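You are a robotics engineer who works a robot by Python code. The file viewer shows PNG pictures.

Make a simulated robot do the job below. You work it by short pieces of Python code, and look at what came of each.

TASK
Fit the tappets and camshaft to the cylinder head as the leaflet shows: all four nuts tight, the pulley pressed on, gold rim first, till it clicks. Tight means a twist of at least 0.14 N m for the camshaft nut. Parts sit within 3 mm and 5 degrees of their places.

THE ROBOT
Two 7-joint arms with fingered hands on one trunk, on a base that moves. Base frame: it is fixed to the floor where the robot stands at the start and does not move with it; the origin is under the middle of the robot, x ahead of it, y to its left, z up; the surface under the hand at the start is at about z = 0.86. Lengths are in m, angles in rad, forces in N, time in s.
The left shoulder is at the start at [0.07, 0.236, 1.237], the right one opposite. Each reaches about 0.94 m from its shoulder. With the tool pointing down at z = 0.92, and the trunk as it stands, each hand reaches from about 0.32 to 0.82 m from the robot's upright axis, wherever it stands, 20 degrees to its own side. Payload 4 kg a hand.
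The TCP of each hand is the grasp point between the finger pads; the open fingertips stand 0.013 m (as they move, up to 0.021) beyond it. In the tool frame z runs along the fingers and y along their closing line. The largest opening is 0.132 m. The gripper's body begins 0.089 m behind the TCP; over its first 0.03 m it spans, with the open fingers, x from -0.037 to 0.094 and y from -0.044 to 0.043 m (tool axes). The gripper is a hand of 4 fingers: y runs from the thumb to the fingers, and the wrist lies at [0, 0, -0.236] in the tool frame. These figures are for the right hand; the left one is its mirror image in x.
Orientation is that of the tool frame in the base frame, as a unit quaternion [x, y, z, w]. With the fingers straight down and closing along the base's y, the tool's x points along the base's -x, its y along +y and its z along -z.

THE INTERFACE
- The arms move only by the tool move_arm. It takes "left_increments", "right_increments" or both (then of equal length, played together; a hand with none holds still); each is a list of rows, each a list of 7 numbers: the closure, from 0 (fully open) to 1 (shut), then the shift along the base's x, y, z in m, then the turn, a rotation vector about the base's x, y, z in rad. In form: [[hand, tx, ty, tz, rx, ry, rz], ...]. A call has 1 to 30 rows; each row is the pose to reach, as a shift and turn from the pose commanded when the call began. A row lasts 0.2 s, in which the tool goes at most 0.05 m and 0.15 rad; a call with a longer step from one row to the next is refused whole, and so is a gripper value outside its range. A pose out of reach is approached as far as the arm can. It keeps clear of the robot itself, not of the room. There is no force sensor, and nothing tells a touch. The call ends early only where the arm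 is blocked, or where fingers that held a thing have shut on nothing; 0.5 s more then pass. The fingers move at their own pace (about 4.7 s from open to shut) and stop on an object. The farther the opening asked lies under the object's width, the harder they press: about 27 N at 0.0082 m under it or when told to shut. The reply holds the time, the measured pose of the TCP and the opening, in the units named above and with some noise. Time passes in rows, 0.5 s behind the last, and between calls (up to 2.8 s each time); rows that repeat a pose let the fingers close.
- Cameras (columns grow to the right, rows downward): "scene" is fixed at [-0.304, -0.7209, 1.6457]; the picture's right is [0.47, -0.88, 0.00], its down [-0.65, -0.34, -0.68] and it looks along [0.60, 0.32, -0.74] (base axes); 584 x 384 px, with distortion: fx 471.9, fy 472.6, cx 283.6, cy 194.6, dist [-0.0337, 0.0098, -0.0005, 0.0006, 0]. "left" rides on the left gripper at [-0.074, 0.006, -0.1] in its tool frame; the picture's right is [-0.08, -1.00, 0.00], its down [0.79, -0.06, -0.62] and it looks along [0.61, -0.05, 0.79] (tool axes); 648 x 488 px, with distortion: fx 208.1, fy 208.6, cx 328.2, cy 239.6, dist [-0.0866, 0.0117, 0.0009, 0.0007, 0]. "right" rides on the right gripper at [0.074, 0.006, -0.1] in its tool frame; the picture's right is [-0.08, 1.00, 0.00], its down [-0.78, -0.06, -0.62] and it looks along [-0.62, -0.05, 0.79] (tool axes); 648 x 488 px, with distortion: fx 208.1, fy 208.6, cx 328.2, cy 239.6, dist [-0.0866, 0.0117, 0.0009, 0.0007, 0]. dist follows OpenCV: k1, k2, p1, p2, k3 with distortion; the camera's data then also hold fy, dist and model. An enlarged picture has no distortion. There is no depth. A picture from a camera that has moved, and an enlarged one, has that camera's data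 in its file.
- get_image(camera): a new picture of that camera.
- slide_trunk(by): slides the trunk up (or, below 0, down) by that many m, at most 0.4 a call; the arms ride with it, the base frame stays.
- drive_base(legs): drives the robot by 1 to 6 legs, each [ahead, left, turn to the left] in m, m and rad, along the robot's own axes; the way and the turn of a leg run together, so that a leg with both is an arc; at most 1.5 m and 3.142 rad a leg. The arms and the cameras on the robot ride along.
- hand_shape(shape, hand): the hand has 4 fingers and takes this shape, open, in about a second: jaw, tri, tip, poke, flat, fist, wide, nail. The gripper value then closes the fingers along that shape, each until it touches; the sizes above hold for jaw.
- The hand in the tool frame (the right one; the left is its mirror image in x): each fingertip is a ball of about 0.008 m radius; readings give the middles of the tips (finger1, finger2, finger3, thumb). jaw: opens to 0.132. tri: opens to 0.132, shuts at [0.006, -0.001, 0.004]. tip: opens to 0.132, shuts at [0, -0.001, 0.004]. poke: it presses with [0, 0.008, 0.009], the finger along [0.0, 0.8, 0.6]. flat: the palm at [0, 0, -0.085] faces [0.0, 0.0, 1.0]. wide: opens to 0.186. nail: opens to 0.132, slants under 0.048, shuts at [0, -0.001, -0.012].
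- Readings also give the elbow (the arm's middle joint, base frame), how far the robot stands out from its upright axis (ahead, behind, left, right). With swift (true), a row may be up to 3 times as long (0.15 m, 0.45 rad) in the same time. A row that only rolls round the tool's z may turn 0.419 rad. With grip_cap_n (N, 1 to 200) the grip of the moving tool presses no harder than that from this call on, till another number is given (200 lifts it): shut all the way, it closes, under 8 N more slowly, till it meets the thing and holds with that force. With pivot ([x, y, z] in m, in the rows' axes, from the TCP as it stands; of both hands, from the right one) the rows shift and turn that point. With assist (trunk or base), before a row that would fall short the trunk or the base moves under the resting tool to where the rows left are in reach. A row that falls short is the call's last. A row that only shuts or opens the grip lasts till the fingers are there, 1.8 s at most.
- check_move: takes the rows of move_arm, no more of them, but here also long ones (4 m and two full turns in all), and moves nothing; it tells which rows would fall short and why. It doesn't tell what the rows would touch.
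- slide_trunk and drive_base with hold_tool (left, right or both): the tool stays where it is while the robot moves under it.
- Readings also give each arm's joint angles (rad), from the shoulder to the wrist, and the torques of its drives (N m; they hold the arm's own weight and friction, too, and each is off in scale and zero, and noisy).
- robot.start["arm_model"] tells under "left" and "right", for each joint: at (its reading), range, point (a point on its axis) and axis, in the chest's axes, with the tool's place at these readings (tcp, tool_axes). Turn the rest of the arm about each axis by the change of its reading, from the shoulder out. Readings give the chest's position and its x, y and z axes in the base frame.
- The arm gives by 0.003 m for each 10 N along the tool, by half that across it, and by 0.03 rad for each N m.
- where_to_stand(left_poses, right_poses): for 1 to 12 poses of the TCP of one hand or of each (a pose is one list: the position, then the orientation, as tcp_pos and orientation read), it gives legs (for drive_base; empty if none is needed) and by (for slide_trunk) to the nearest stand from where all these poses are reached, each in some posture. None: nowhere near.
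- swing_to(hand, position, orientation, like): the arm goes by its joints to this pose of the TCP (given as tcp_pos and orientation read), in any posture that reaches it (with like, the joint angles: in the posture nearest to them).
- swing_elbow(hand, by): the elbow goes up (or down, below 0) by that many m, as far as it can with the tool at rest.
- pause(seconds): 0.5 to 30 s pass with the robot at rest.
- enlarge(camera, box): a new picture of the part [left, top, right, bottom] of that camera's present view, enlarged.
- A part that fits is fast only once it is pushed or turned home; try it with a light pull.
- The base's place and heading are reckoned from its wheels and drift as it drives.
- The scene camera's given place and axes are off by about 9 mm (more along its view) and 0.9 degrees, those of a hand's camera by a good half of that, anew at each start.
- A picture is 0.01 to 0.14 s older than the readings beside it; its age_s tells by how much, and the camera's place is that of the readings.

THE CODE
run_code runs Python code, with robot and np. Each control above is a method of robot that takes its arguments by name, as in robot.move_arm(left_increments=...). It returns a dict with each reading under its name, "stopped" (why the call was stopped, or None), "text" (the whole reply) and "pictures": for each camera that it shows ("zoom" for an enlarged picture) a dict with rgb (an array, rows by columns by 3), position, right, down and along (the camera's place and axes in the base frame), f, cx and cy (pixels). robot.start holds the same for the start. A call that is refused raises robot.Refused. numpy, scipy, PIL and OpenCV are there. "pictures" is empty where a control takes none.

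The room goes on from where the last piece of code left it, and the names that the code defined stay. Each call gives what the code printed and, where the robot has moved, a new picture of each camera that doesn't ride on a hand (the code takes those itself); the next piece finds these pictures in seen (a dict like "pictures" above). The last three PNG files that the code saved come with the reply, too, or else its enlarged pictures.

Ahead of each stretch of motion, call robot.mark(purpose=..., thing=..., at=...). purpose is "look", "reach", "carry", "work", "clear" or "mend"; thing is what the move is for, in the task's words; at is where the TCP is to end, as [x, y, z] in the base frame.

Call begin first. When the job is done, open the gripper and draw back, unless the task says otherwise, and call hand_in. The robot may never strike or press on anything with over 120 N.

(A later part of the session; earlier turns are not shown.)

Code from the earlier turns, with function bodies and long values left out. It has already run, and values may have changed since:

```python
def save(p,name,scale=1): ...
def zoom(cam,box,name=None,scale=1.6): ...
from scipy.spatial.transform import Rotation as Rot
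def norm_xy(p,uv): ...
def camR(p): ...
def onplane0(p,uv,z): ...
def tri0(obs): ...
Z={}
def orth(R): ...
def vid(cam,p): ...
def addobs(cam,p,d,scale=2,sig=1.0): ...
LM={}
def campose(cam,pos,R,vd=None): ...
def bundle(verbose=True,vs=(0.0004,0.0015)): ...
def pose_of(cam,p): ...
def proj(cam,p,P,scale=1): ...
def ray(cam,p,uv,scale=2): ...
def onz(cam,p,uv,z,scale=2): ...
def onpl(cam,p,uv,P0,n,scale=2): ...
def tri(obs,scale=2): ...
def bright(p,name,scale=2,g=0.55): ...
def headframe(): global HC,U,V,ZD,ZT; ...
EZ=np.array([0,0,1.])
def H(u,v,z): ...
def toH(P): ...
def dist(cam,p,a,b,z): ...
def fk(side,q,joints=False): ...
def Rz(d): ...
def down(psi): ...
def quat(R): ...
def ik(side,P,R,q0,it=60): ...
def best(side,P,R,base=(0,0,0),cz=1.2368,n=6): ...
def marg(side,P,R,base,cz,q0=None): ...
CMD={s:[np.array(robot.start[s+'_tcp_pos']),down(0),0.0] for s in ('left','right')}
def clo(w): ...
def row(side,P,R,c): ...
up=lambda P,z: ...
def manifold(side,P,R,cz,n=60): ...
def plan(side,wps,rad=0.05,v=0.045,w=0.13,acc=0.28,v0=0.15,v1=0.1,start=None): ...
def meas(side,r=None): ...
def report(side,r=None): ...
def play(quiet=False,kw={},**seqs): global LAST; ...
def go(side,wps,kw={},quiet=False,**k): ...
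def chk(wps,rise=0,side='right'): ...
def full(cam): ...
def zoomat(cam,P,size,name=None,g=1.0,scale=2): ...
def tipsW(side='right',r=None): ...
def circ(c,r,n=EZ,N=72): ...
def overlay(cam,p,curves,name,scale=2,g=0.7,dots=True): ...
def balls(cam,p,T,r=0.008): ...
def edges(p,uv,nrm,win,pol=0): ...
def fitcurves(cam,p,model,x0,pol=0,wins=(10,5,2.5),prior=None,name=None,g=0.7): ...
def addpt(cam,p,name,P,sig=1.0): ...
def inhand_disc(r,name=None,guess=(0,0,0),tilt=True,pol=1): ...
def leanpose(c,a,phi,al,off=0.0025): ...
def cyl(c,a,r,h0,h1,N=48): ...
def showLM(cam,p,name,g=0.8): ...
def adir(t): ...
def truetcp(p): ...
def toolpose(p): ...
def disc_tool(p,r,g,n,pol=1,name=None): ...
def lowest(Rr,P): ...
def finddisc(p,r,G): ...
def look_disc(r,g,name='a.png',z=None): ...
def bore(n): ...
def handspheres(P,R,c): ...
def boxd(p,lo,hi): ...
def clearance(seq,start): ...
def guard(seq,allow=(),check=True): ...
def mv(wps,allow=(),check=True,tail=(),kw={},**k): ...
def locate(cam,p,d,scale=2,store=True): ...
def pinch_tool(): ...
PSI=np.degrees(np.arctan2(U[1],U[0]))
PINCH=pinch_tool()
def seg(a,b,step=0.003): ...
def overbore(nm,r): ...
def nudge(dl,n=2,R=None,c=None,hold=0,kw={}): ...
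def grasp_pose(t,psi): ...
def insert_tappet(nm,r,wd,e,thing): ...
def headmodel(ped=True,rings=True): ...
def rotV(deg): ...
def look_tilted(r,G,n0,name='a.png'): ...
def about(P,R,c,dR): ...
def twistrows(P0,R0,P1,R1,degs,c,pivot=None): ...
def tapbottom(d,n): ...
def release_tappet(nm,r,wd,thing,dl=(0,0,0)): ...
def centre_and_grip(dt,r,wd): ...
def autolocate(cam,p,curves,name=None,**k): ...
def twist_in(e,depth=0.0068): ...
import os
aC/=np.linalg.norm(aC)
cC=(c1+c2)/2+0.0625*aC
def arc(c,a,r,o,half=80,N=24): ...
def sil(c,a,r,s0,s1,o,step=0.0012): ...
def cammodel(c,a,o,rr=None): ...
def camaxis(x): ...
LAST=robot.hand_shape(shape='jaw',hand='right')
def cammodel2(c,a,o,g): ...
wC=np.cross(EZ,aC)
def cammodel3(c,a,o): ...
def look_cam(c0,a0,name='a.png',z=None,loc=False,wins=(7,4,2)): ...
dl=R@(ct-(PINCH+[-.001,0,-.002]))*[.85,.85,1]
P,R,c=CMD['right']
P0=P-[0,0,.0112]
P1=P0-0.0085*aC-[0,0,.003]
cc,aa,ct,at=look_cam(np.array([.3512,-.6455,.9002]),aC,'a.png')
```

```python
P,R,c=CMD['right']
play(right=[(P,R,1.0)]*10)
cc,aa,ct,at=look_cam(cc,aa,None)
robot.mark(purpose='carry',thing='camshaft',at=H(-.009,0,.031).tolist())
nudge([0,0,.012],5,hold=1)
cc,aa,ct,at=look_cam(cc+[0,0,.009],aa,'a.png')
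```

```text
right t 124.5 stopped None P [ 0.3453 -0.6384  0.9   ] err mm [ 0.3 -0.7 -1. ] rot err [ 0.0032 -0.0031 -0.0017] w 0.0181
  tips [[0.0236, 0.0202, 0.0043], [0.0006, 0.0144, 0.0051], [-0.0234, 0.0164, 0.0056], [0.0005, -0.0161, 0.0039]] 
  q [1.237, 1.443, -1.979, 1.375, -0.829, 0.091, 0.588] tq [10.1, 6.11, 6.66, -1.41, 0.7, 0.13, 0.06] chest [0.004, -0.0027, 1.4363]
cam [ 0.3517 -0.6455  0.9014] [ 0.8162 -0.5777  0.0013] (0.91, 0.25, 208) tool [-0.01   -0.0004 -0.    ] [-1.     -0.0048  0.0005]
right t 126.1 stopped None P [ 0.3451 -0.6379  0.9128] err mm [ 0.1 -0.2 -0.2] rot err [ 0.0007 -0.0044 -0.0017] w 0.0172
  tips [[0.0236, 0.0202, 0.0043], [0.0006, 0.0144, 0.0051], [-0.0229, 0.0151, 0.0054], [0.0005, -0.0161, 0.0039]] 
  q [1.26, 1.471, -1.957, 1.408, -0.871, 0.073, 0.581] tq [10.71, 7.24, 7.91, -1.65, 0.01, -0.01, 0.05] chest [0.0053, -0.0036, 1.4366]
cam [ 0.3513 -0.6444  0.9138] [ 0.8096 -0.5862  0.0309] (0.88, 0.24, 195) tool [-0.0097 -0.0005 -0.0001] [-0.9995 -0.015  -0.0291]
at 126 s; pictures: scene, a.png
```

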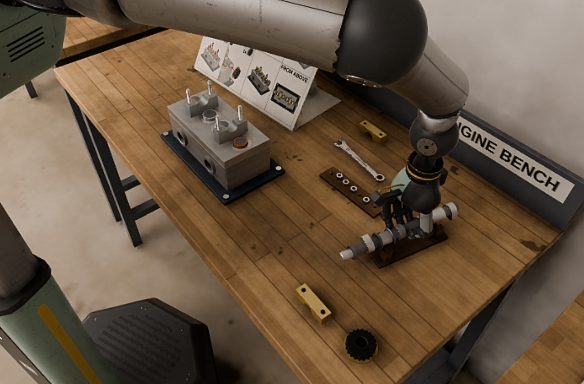

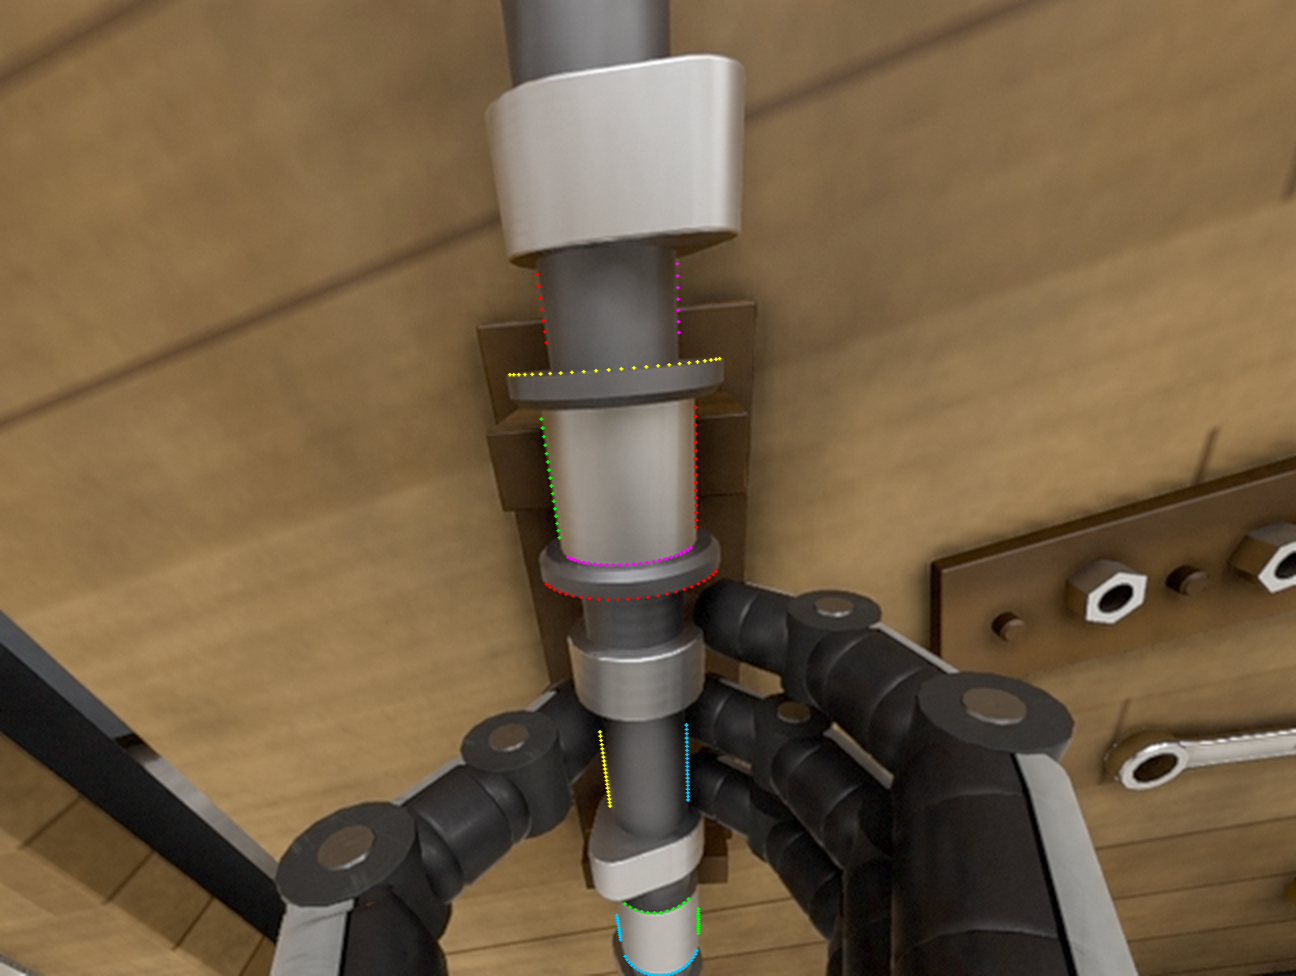

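```python
at0=at.copy()
def look_cam_inhand(name='a.png',loc=False):
    global cc,aa,ct,at
    full('right'); z=zoom('right',[170,0,490,330]); Z['a']=z
    if loc: autolocate('right',z,headmodel(),'b.png')
    P,R=toolpose(z); cc,aa,ct,at=look_cam(P+R@ct,R@at,name,z=z)
nudge([0,0,.03],4)
look_cam_inhand(None); assert abs(at[2]-at0[2])<0.008
Rf=down(PSI); Rf=Rot.from_rotvec(np.cross(Rf@at,U)).as_matrix()@Rf; Pf=H(0,0,.0305)-Rf@ct; c=1.0
mv([([.35,-.60,1.03],down(-20),None),([.375,-.36,1.08],down(50),None),(up(Pf,1.08),Rf,None),(up(Pf,1.05),None,None)],rad=[.05,.08,.015],v=.03,w=.1,acc=.12,tail=(c,))
look_cam_inhand('a.png',True); print(toH(cc),toH(HC+aa))
```

```text
right t 127.4 stopped None P [ 0.3438 -0.6379  0.9427] err mm [-1.2 -0.2 -0.3] rot err [ 0.0032 -0.0031  0.0002] w 0.0172
  tips [[0.0236, 0.0202, 0.0043], [0.0006, 0.0144, 0.0051], [-0.0229, 0.0151, 0.0054], [0.0005, -0.0161, 0.0039]] 
  q [1.309, 1.531, -1.906, 1.464, -0.97, 0.049, 0.562] tq [9.72, 5.99, 8.5, -1.43, 0.17, 0.17, 0.04] chest [0.0051, -0.0036, 1.4366]
cam [ 0.3505 -0.6458  0.9444] [ 0.8097 -0.5859  0.033 ] (0.89, 0.25, 204) tool [-0.0097 -0.0004 -0.0001] [-0.9994 -0.0144 -0.0306]
rows 31 clear {'table': 0.07, 'head': 0.074, 'ped': 0.058, 'stud': 0.038, 'leaflet': 0.137}
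right t 134.9 stopped None P [ 0.395  -0.1688  1.0489] err mm [-0.1 -1.7 -1.1] rot err [ 0.001   0.0035 -0.0026] w 0.0173
  tips [[0.0236, 0.0202, 0.0043], [0.0006, 0.0144, 0.0051], [-0.0229, 0.0151, 0.0054], [0.0005, -0.0161, 0.0039]] 
  q [1.745, 0.634, -2.046, 2.197, -1.216, -0.087, 0.339] tq [19.08, -0.72, 8.29, 0.23, -0.03, 0.02, 0.06] chest [0.0069, -0.0005, 1.4363]
right located [ 0.0002  0.0009 -0.0007  0.0003 -0.0004  0.0016] n 412 inl 0.53
cam [ 0.3996 -0.1592  1.0494] [0.3933 0.9194 0.0043] (0.81, 0.26, 195) tool [-0.0101 -0.0006  0.0006] [-0.9993 -0.0093 -0.0354]
[-0.0006  0.0008  0.0872] [ 1.     -0.0047  0.0043]
at 135 s; pictures: scene, b.png, a.png
```

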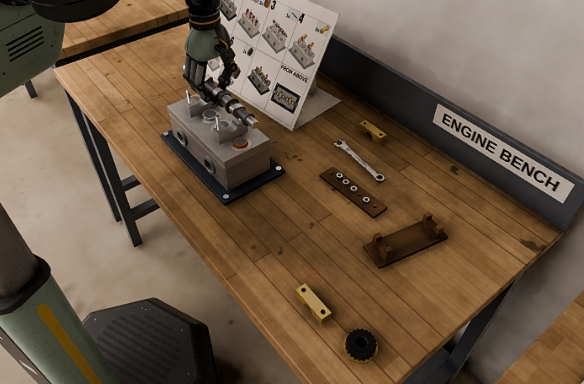

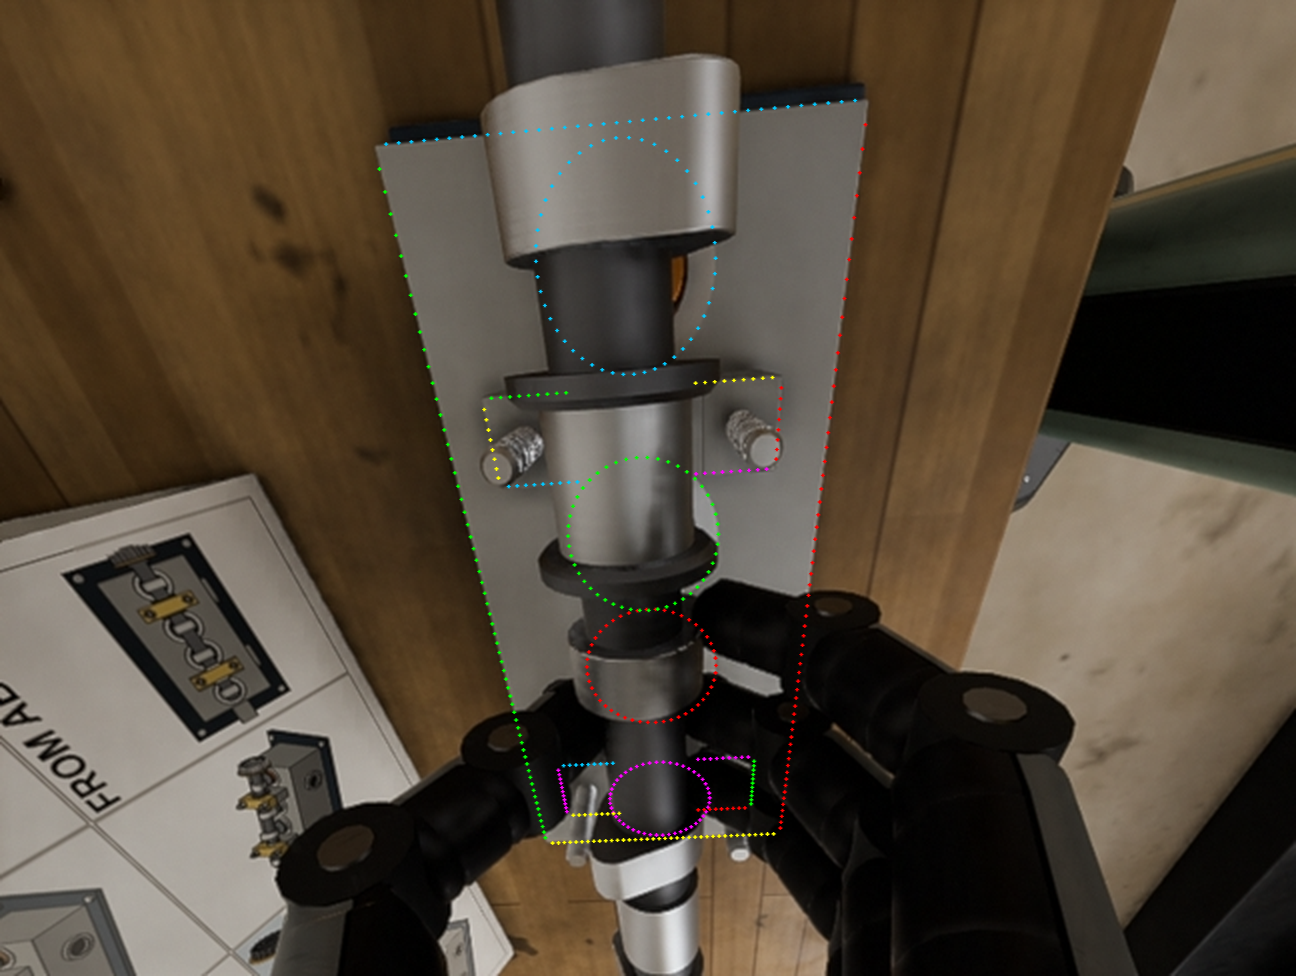

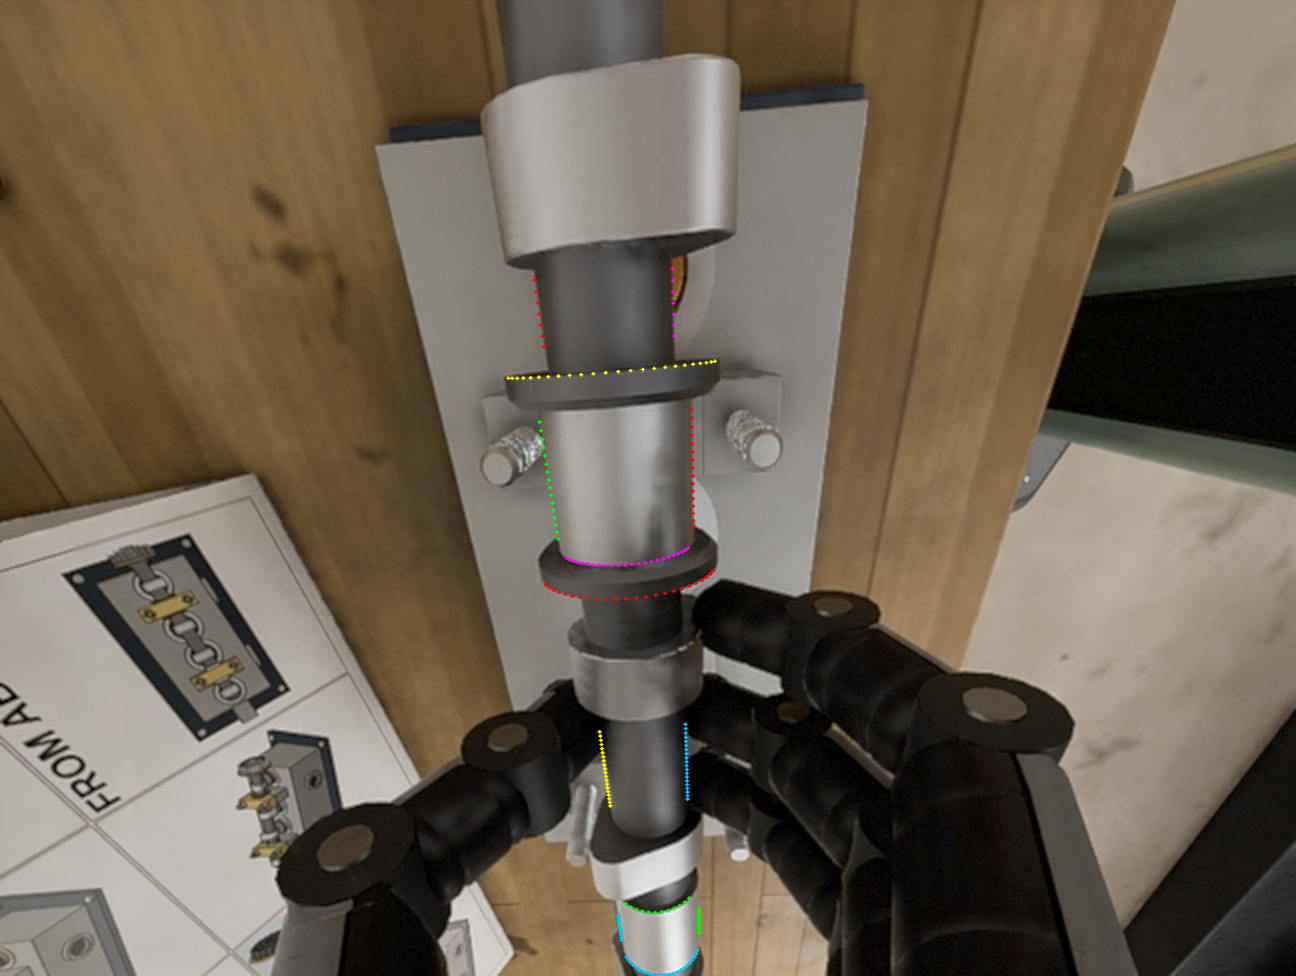

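```python
def lobe(c,a,s,th,rb,dn,rn):
    w=np.cross(EZ,a); w/=np.linalg.norm(w); ez=np.cross(a,w); e1=np.cos(th)*ez+np.sin(th)*w; e2=-np.sin(th)*ez+np.cos(th)*w
    be=np.arccos((rb-rn)/dn); f=lambda t:np.outer(np.cos(t),e1)+np.outer(np.sin(t),e2)
    A=rb*f(np.linspace(-np.radians(115),-be,12)); N_=dn*e1+rn*f(np.linspace(-be,np.radians(25),14))
    return c+s*a+np.vstack([A,np.linspace(A[-1],N_[0],14)[1:-1],N_])
def lobemodel(c,a,o,th,rb,dn,rn,s0,s1):
    w=np.cross(EZ,a); e1=np.cos(th)*np.cross(a,w)+np.sin(th)*w
    sn=sil(c+dn*e1,a,rn,-.103,-.095,o); sb=sil(c,a,rb,-.103,-.095,o)
    return [lobe(c,a,s0,th,rb,dn,rn),lobe(c,a,s1,th,rb,dn,rn),max(sn,key=lambda l:l[0]@w),min(sb,key=lambda l:l[0]@w)]
o,_=pose_of('right',Z['a'])
res=[]
for th0 in (40,48,56):
    x,q=fitcurves('right',Z['a'],lambda x:lobemodel(cc,aa,o,*x),[np.radians(th0),.0135,.014,.006,-.106,-.092],wins=(9,5,3,2),prior=[.3]+[.002]*5); print(np.degrees(x[0]),x[1:],q); res.append((q[0],x))
x=max(res,key=lambda r:r[0])[1]; LOBE=x[1:]; overlay('right',Z['a'],lobemodel(cc,aa,o,*x),'a.png')
c0,a0,_,_=look_cam(cC+.0014*wC-.0015*aC,aC,None,z=Z['C0'],wins=(3,2,2)); o0,_=pose_of('right',Z['C0'])
for th0 in (35,45):
    x0,q=fitcurves('right',Z['C0'],lambda x:lobemodel(c0,a0,o0,x[0],*LOBE),[np.radians(th0)],wins=(9,5,3,2)); print('as laid',np.degrees(x0),q)
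full('scene'); Z['b']=zoomat('scene',cc-0.06*U,0.06,'b.png',0.7)
full('left'); Z['c']=zoomat('left',cc+0.08*U,0.05,'c.png',0.7)
```

```text
45.056937324968764 [ 0.0141  0.0169  0.004  -0.1059 -0.0919] (0.92, 0.24, 89)
44.99219401906965 [ 0.0141  0.0169  0.004  -0.1059 -0.0919] (0.92, 0.25, 89)
45.14200052619742 [ 0.0141  0.017   0.0039 -0.1059 -0.0919] (0.89, 0.25, 89)
cam [ 0.3514 -0.6453  0.9011] [ 0.8195 -0.5731  0.0006] (0.91, 0.24, 211) tool [0.0003 0.0025 0.0104] [-1.      0.0016  0.0013]
as laid [38.9116] (0.88, 0.5, 51)
as laid [46.7455] (0.86, 0.46, 50)
at 135 s; pictures: a.png, b.png, c.png
```

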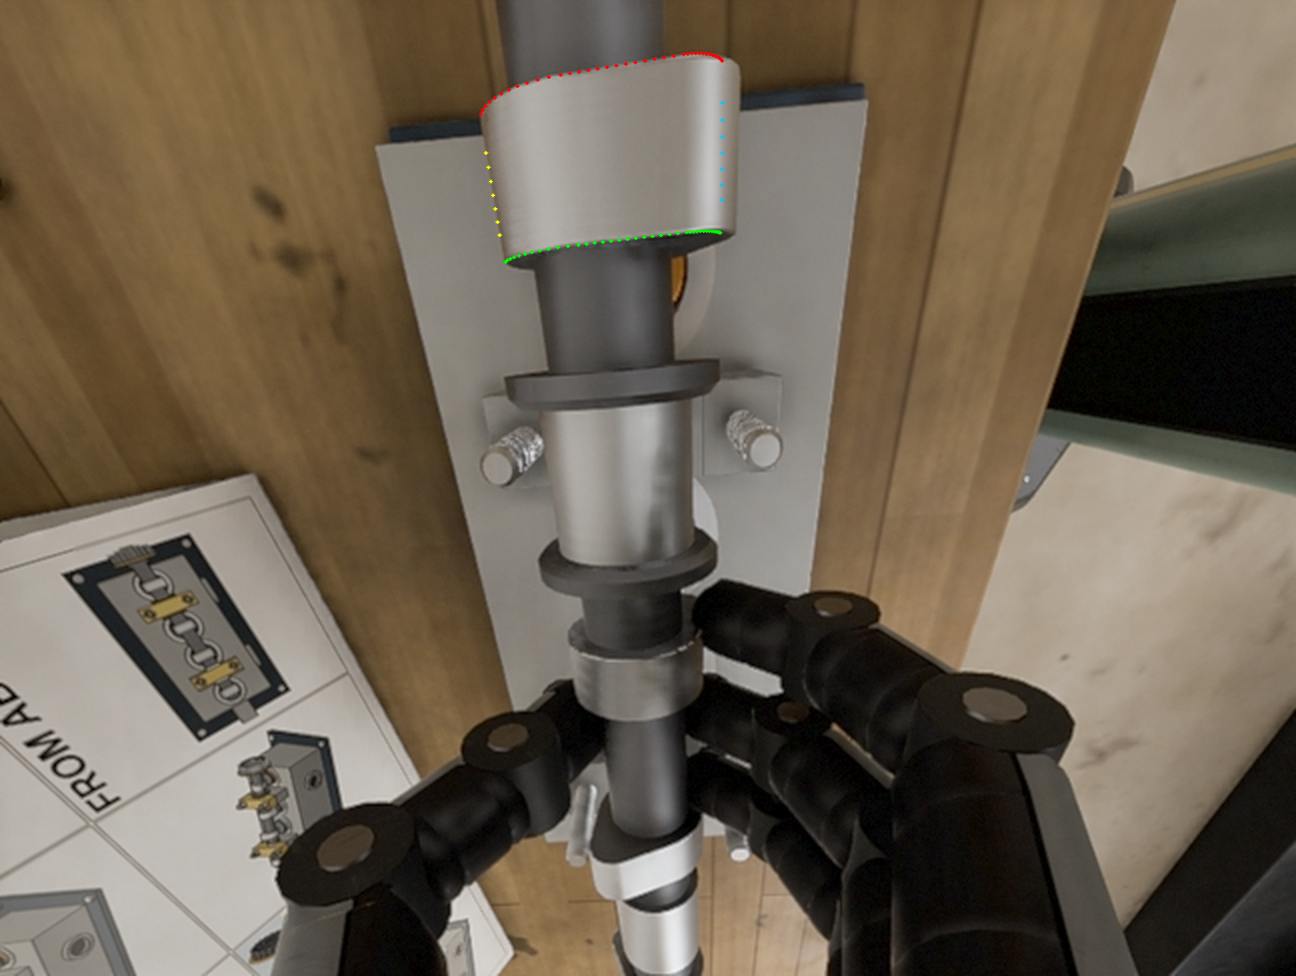

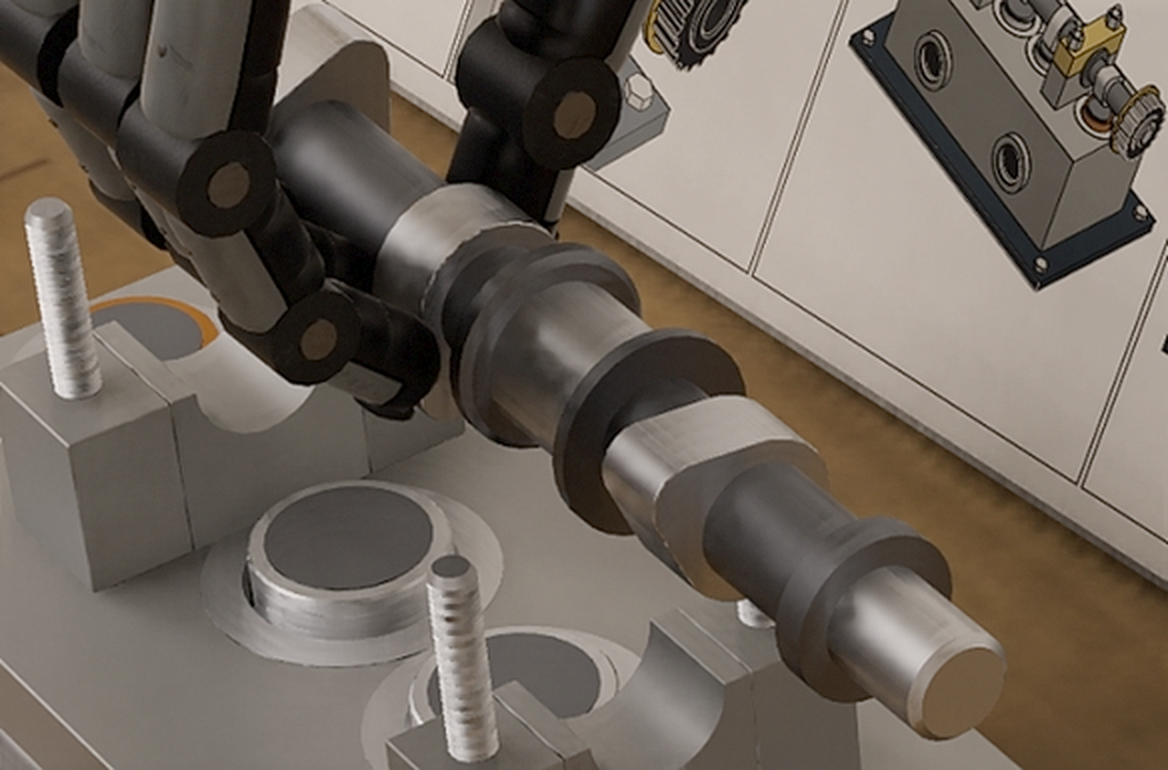

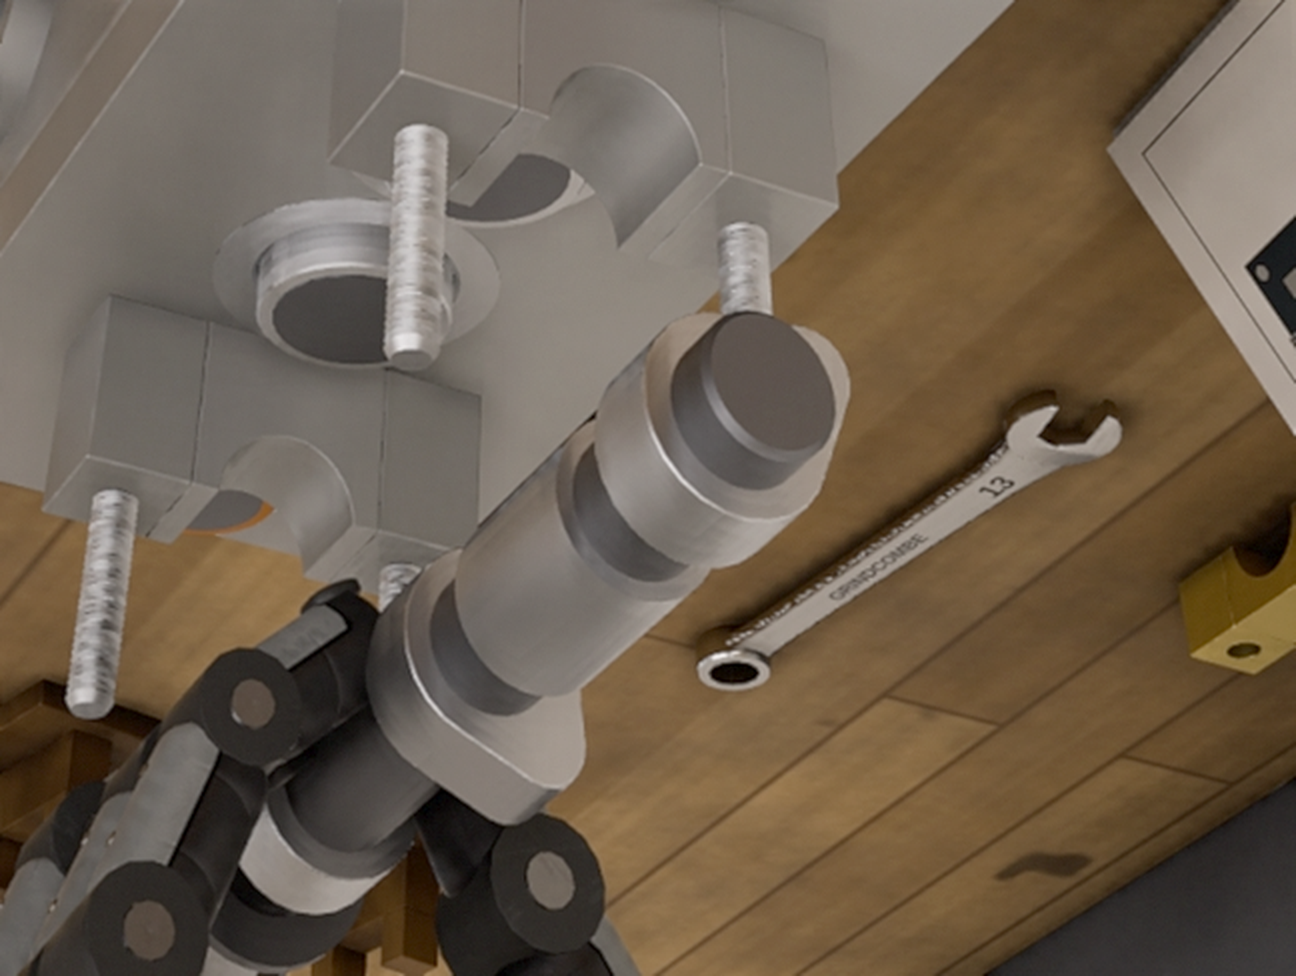

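```python
def lobe_angle(z,c,a,uv,dn=.016,rn=.0058):
    o,dd=ray('right',z,uv); nrm=np.cross(a,dd); nrm/=np.linalg.norm(nrm); w=np.cross(EZ,a); nrm*=np.sign(nrm@w); h=(o-c)@nrm
    return np.degrees(np.arcsin((h-rn)/dn)-np.arcsin(nrm[2])),h
t0_=lobe_angle(Z['C0'],c0,a0,(737.5,60)); t1_=lobe_angle(Z['a'],cc,aa,(739,150)); print(t0_,t1_)
droll=np.clip(t1_[0]-t0_[0],-8,8)
def align_cam(zt,roll=0,k=1.0):
    P,R,c=CMD['right']; dR=Rot.from_rotvec(U*np.radians(roll)).as_matrix()@Rot.from_rotvec(k*np.cross(aa,U)).as_matrix()
    P1,R1=about(P,R,P+R@ct,dR); e=H(0,0,zt)-cc; return P1+e*[k,k,1],R1
P1,R1=align_cam(0.0305+0.012,droll); print(droll,toH(HC+R1[:,2]))
mv([(P1,R1,None)],v=.012,w=.04,acc=.15,tail=(1.0,1.0))
look_cam_inhand('a.png',True); print(toH(cc),toH(HC+aa)); os.remove('b.png')
full('scene'); Z['b']=zoomat('scene',H(-.0625,0,.035),0.04,'c.png',0.7)
```

```text
(np.float64(41.1562559962578), np.float64(0.017795728816076318)) (np.float64(51.056405305107326), np.float64(0.019457902352971724))
8.0 [-0.0349 -0.139  -0.9897]
rows 11 clear {'table': 0.129, 'head': 0.028, 'ped': 0.034, 'stud': 0.038, 'leaflet': 0.139}
right t 137.2 stopped None P [ 0.3929 -0.1672  1.0042] err mm [-1.8 -1.  -1.2] rot err [ 0.002  -0.0027  0.0028] w 0.0172
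  tips [[0.0236, 0.0202, 0.0043], [0.0006, 0.0144, 0.0051], [-0.0229, 0.0151, 0.0054], [0.0005, -0.0161, 0.0039]] 
  q [1.635, 0.637, -2.068, 2.039, -1.14, -0.016, 0.178] tq [19.6, -0.33, 8.5, 0.83, 0.05, 0.45, 0.05] chest [0.0069, -0.0007, 1.4363]
right located [ 0.0006  0.0017 -0.0003  0.0006 -0.0008  0.0015] n 448 inl 0.65
cam [ 0.3975 -0.1573  1.0047] [0.3911 0.9204 0.0029] (0.86, 0.26, 200) tool [-0.0101 -0.0007  0.0004] [-0.9994 -0.0064 -0.0344]
[ 0.0002 -0.0019  0.0424] [ 1.     -0.0071  0.0029]
at 137 s; pictures: scene, a.png, c.png
```

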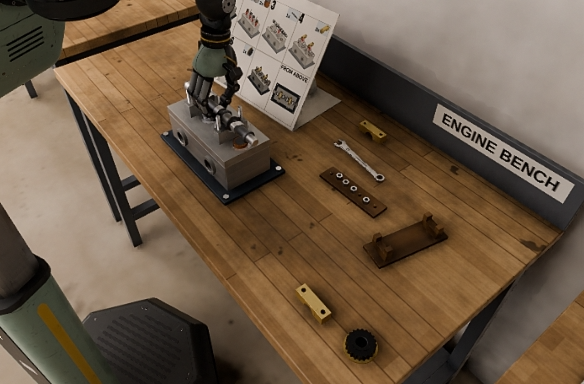

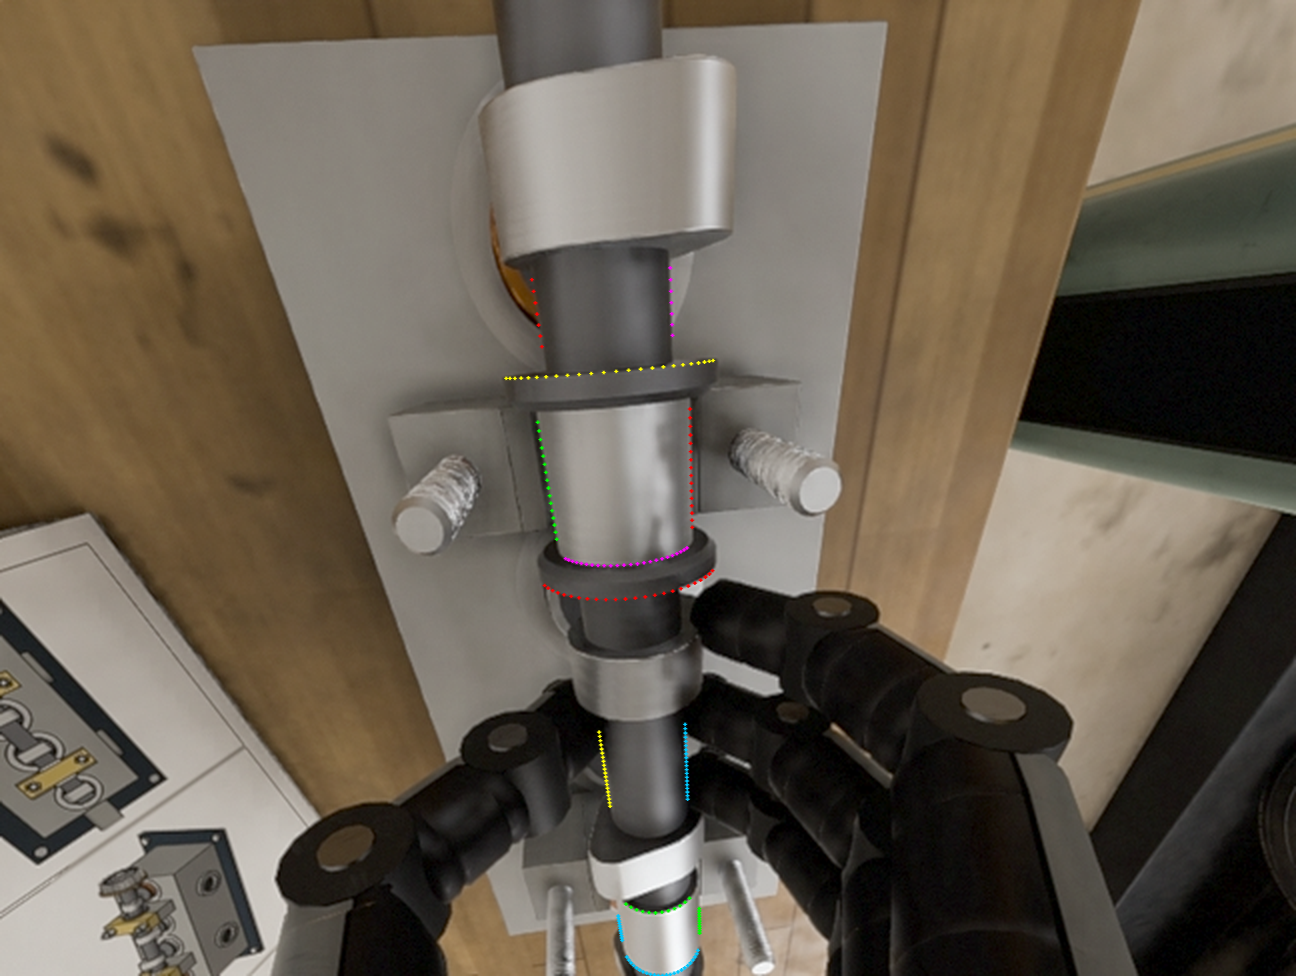

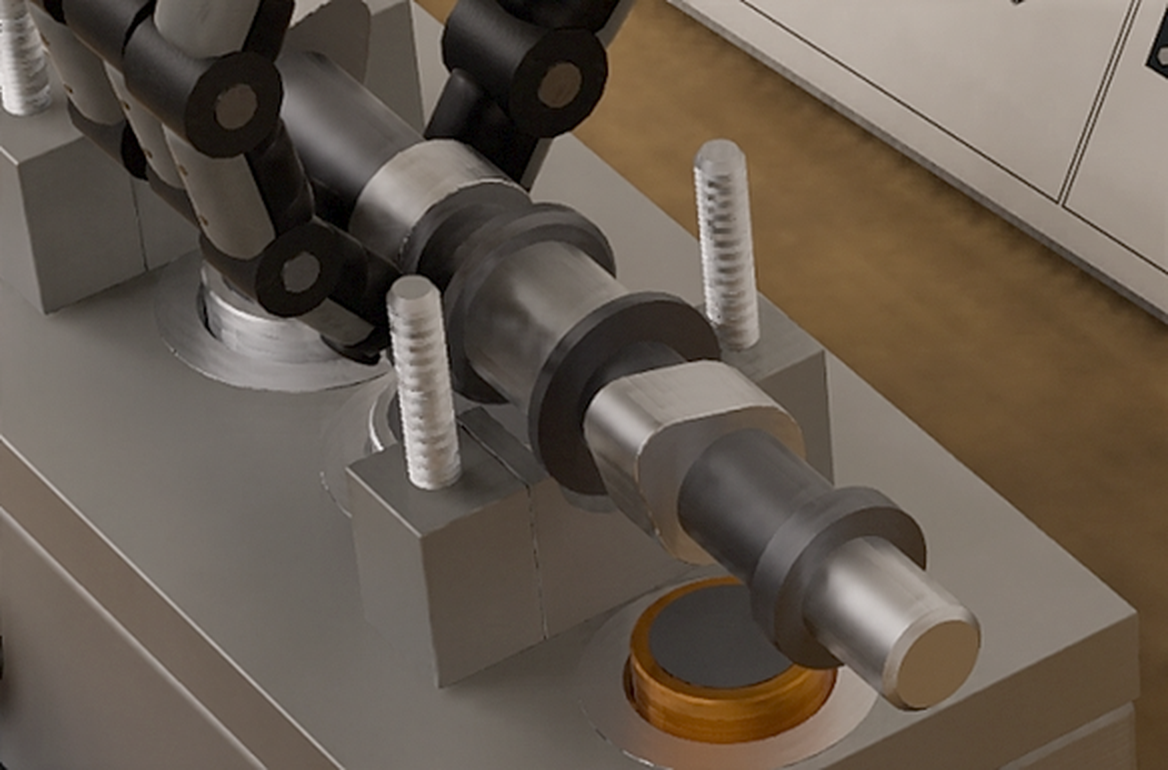

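```python
P1,R1=align_cam(0.0305+0.004,0,0.8); P,R,c=CMD['right']
play(right=[(up(P1,P[2]-.001),R1,c),(up(P1,P[2]-.003),R1,c),(up(P1,P[2]-.006),R1,c),(P1,R1,c),(P1,R1,c)])
look_cam_inhand(None,True); h=toH(cc); print(h,toH(HC+aa)); assert abs(h[0])<.0012 and abs(h[1])<.0015
P1,R1=align_cam(0.0305-0.001,0,0.6); nudge(P1-CMD['right'][0],3,R=R1,hold=1)
look_cam_inhand('a.png',True); h=toH(cc); print(h,toH(HC+aa)); os.remove('b.png')
full('scene'); Z['b']=zoomat('scene',H(-.0625,0,.035),0.04,'c.png',0.7)
```

```text
right t 138.3 stopped None P [ 0.3944 -0.1675  0.9977] err mm [-1.5 -0.6  0.2] rot err [ 0.0022 -0.0018 -0.003 ] w 0.017
  tips [[0.0236, 0.0202, 0.0043], [0.0006, 0.0144, 0.0051], [-0.0229, 0.0151, 0.0054], [0.0005, -0.0161, 0.0039]] 
  q [1.62, 0.635, -2.072, 2.019, -1.129, -0.024, 0.169] tq [20.01, -0.2, 8.48, 1.16, 0.09, 0.51, -0.02] chest [0.0071, -0.0007, 1.4363]
right located [ 0.0007  0.001   0.      0.0008 -0.0016  0.0026] n 414 inl 0.62
cam [ 0.3996 -0.1581  0.9968] [0.3997 0.9166 0.0029] (0.89, 0.26, 202) tool [-0.0101 -0.0007  0.0004] [-0.9994 -0.0063 -0.0352]
[0.0003 0.0004 0.0346] [1.     0.0023 0.0029]
right t 139.4 stopped None P [ 0.3946 -0.1667  0.9921] err mm [-1.1  0.3 -0.3] rot err [ 0.0027  0.0064 -0.0042] w 0.017
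  tips [[0.0236, 0.0202, 0.0043], [0.0006, 0.0144, 0.0051], [-0.0229, 0.0151, 0.0054], [0.0005, -0.0161, 0.0039]] 
  q [1.62, 0.621, -2.094, 2.004, -1.11, -0.017, 0.166] tq [19.61, 0.58, 8.1, 1.04, 0.01, 0.51, -0.02] chest [0.0062, 0.0004, 1.4362]
right located [ 0.0005  0.0011 -0.0002 -0.0018  0.0002  0.0008] n 392 inl 0.58
cam [ 0.3993 -0.1578  0.992 ] [ 0.3976  0.9176 -0.0009] (0.88, 0.28, 198) tool [-0.0101 -0.0006  0.0005] [-0.9993 -0.0036 -0.0373]
[ 0.0005 -0.0001  0.0297] [ 1.      0.     -0.0009]
at 139 s; pictures: scene, a.png, c.png
```

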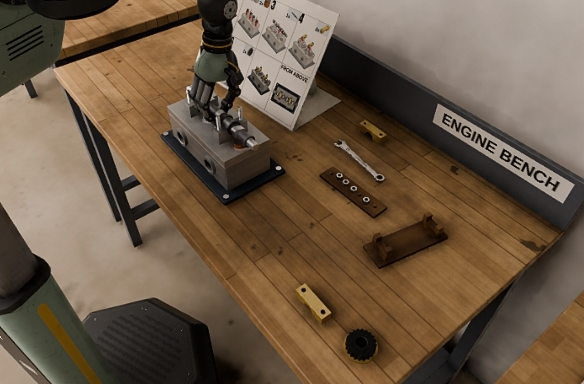

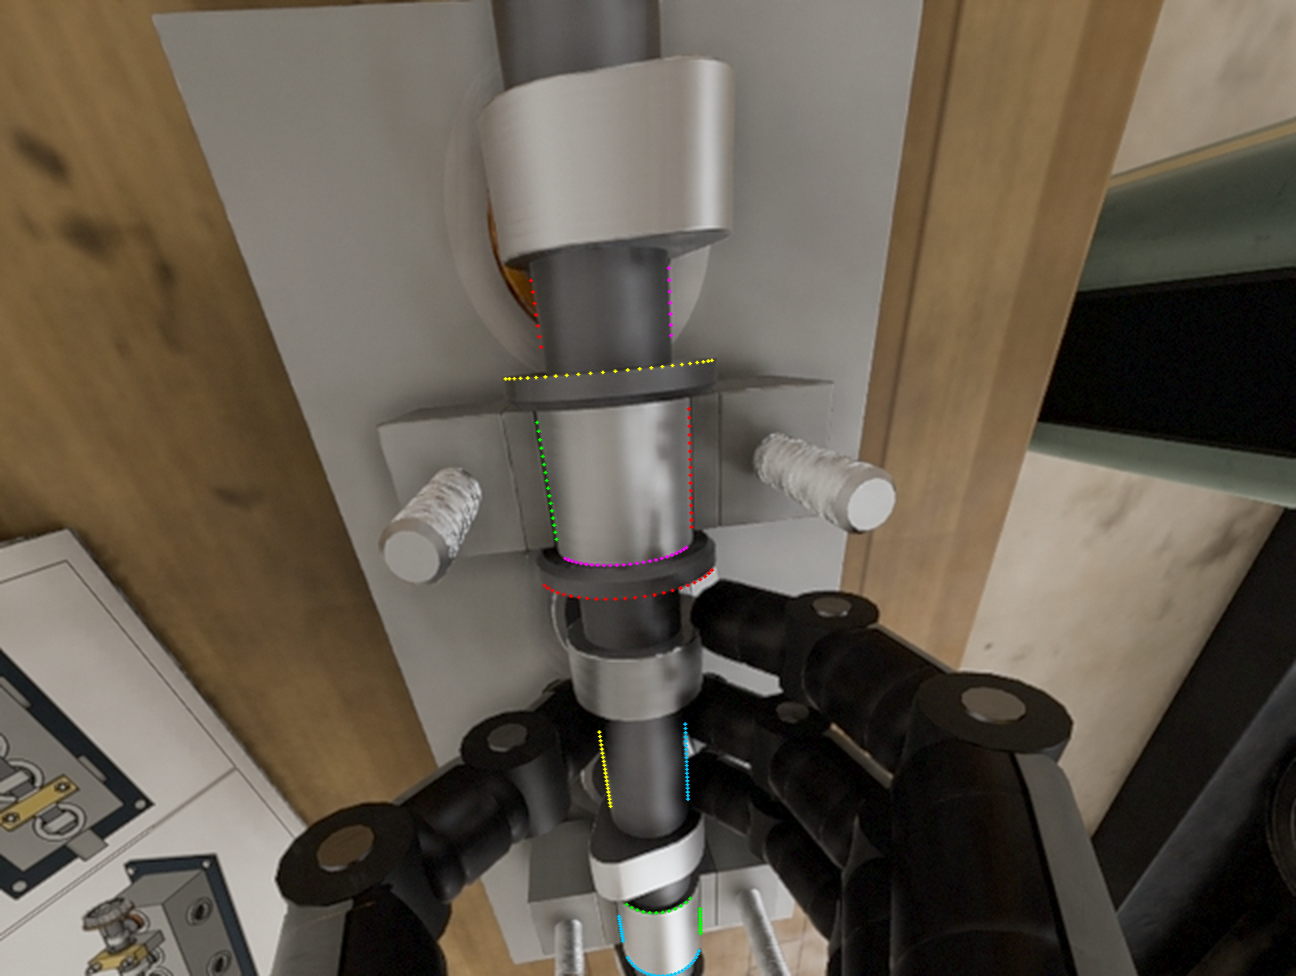

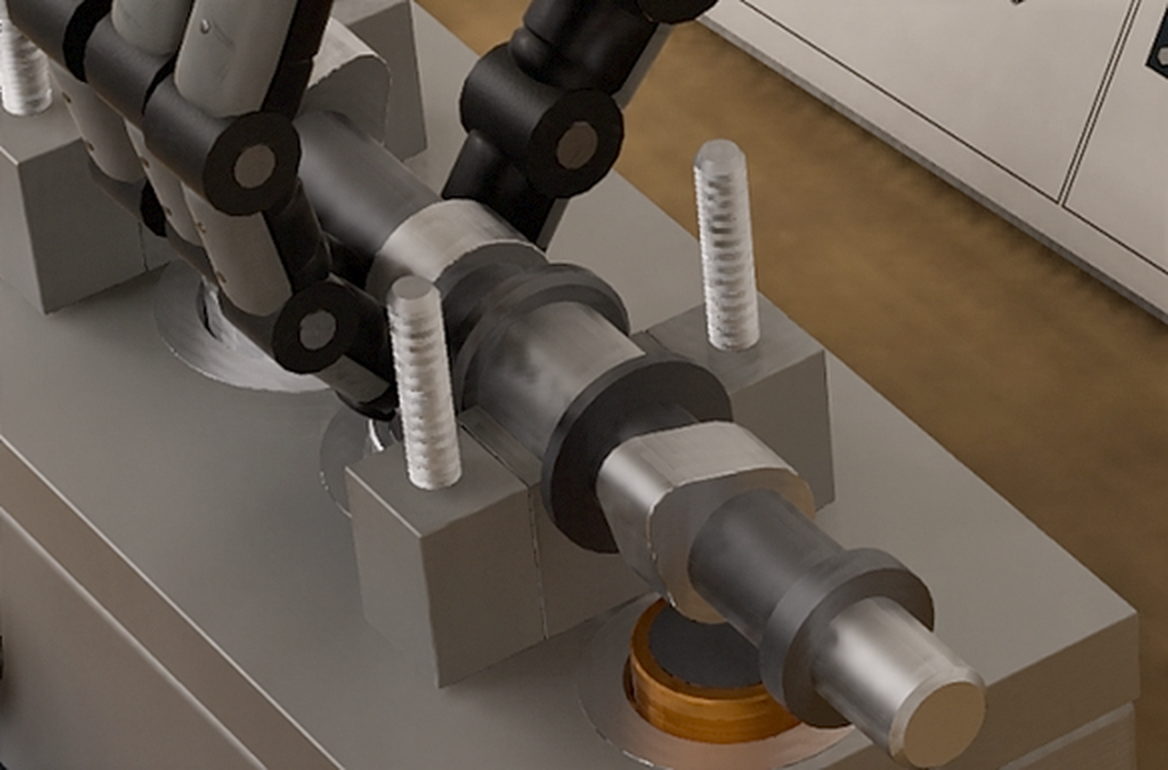

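```python
robot.mark(purpose='clear',thing='camshaft',at=H(-.03,0,.1).tolist())
P,R,c=CMD['right']; play(right=[(P,R,clo(.054))])
look_cam_inhand(None,True); print(toH(cc),toH(HC+aa)); os.remove('b.png'); assert toH(cc)[2]<0.031 and LAST['right_grip_width']>0.048
mv([(H(-.01,0,.095),down(PSI),None),(H(-.04,0,.105),None,None)],rad=.015,v=.03)
def capinfo(n):
    c=(LM[n+'1']+LM[n+'2'])/2; a=LM[n+'1']-LM[n+'2']; return c,np.degrees(np.arctan2(a[1],a[0]))
cA,anA=capinfo('capA'); CG=PINCH-[0,0,.0085]; Rg=down(anA-90); Pg=cA-Rg@CG
robot.mark(purpose='reach',thing='bearing cap',at=Pg.tolist())
LAST=robot.hand_shape(shape='tip',hand='right'); CMD['right'][2]=0.0
mv([([.33,-.36,1.05],down(30),clo(.09)),([.17,-.53,.96],Rg,None),(up(Pg,.925),None,None),(Pg+[0,0,.004],None,None)],rad=[.06,.03,.015],acc=.16,tail=(clo(.09),)*2)
def capmodel(c,R,L=.0378,W=.0108,rh=.0048,sh=.028):
    X,Y,Zz=R.T; f=lambda x,y:c+x*X+y*Y
    ln=lambda a,b,N:np.linspace(a,b,N)[1:-1]
    return [ln(f(s*W,-L),f(s*W,L),50) for s in(-1,1)]+[ln(f(-W,s*L),f(W,s*L),14) for s in(-1,1)]+[circ(f(0,s*sh),rh,Zz,36) for s in(-1,1)]
full('right'); Z['a']=zoomat('right',cA,0.05); overlay('right',Z['a'],capmodel(cA,Rz(anA-90)),'a.png');
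```

```text
right t 141.1 stopped None P [ 0.3961 -0.1672  0.9929] err mm [ 0.4 -0.2  0.5] rot err [ 0.001   0.0053 -0.0041] w 0.0533
  tips [[0.0233, 0.0361, 0.0055], [0.0, 0.0342, 0.0056], [-0.0229, 0.0344, 0.0052], [0.0003, -0.0362, 0.0044]] 
  q [1.62, 0.62, -2.094, 2.0, -1.112, -0.016, 0.166] tq [17.26, 0.59, 6.37, 0.94, 0.04, 0.2, 0.02] chest [0.0035, 0.0007, 1.4369]
right located [-0.0001  0.0018 -0.0012 -0.0008 -0.0002  0.0007] n 405 inl 0.65
cam [ 0.3992 -0.1579  0.9921] [0.3967 0.918  0.001 ] (0.93, 0.26, 195) tool [-0.0096 -0.0011  0.0006] [-0.9992 -0.0031 -0.0394]
[ 0.0004 -0.0001  0.0299] [ 1.    -0.001  0.001]
rows 6 clear {'table': 0.116, 'head': 0.016, 'ped': 0.033, 'stud': 0.032, 'leaflet': 0.124}
right t 142.8 stopped None P [ 0.3818 -0.1966  1.0665] err mm [-1.4 -1.6 -0.8] rot err [0.0039 0.005  0.0003] w 0.0533
  tips [[0.0232, 0.0351, 0.005], [0.0, 0.0342, 0.0056], [-0.0229, 0.0344, 0.0052], [0.0003, -0.0362, 0.0044]] 
  q [1.78, 0.775, -2.04, 2.292, -1.225, -0.094, 0.302] tq [14.77, -1.24, 5.92, 0.06, 0.04, 0.17, 0.07] chest [0.0031, 0.0004, 1.4369]
rows 22 clear {'table': 0.007, 'head': 0.072, 'ped': 0.054, 'stud': 0.03, 'leaflet': 0.13}
right t 148.8 stopped None P [ 0.1291 -0.5408  0.8804] err mm [-0.5  0.3 -0.8] rot err [ 0.002  -0.0004  0.0001] w 0.0901
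  tips [[0.0221, 0.1017, -0.0114], [0.0002, 0.0528, 0.0051], [-0.0229, 0.1023, -0.011], [-0.0003, -0.0551, 0.0041]] 
  q [1.606, 2.016, -2.505, 1.936, -0.705, -0.297, 0.229] tq [-2.06, -0.77, 4.17, 1.63, 0.14, 0.02, 0.05] chest [0.0019, -0.0017, 1.4356]
at 149 s; pictures: scene, a.png
```

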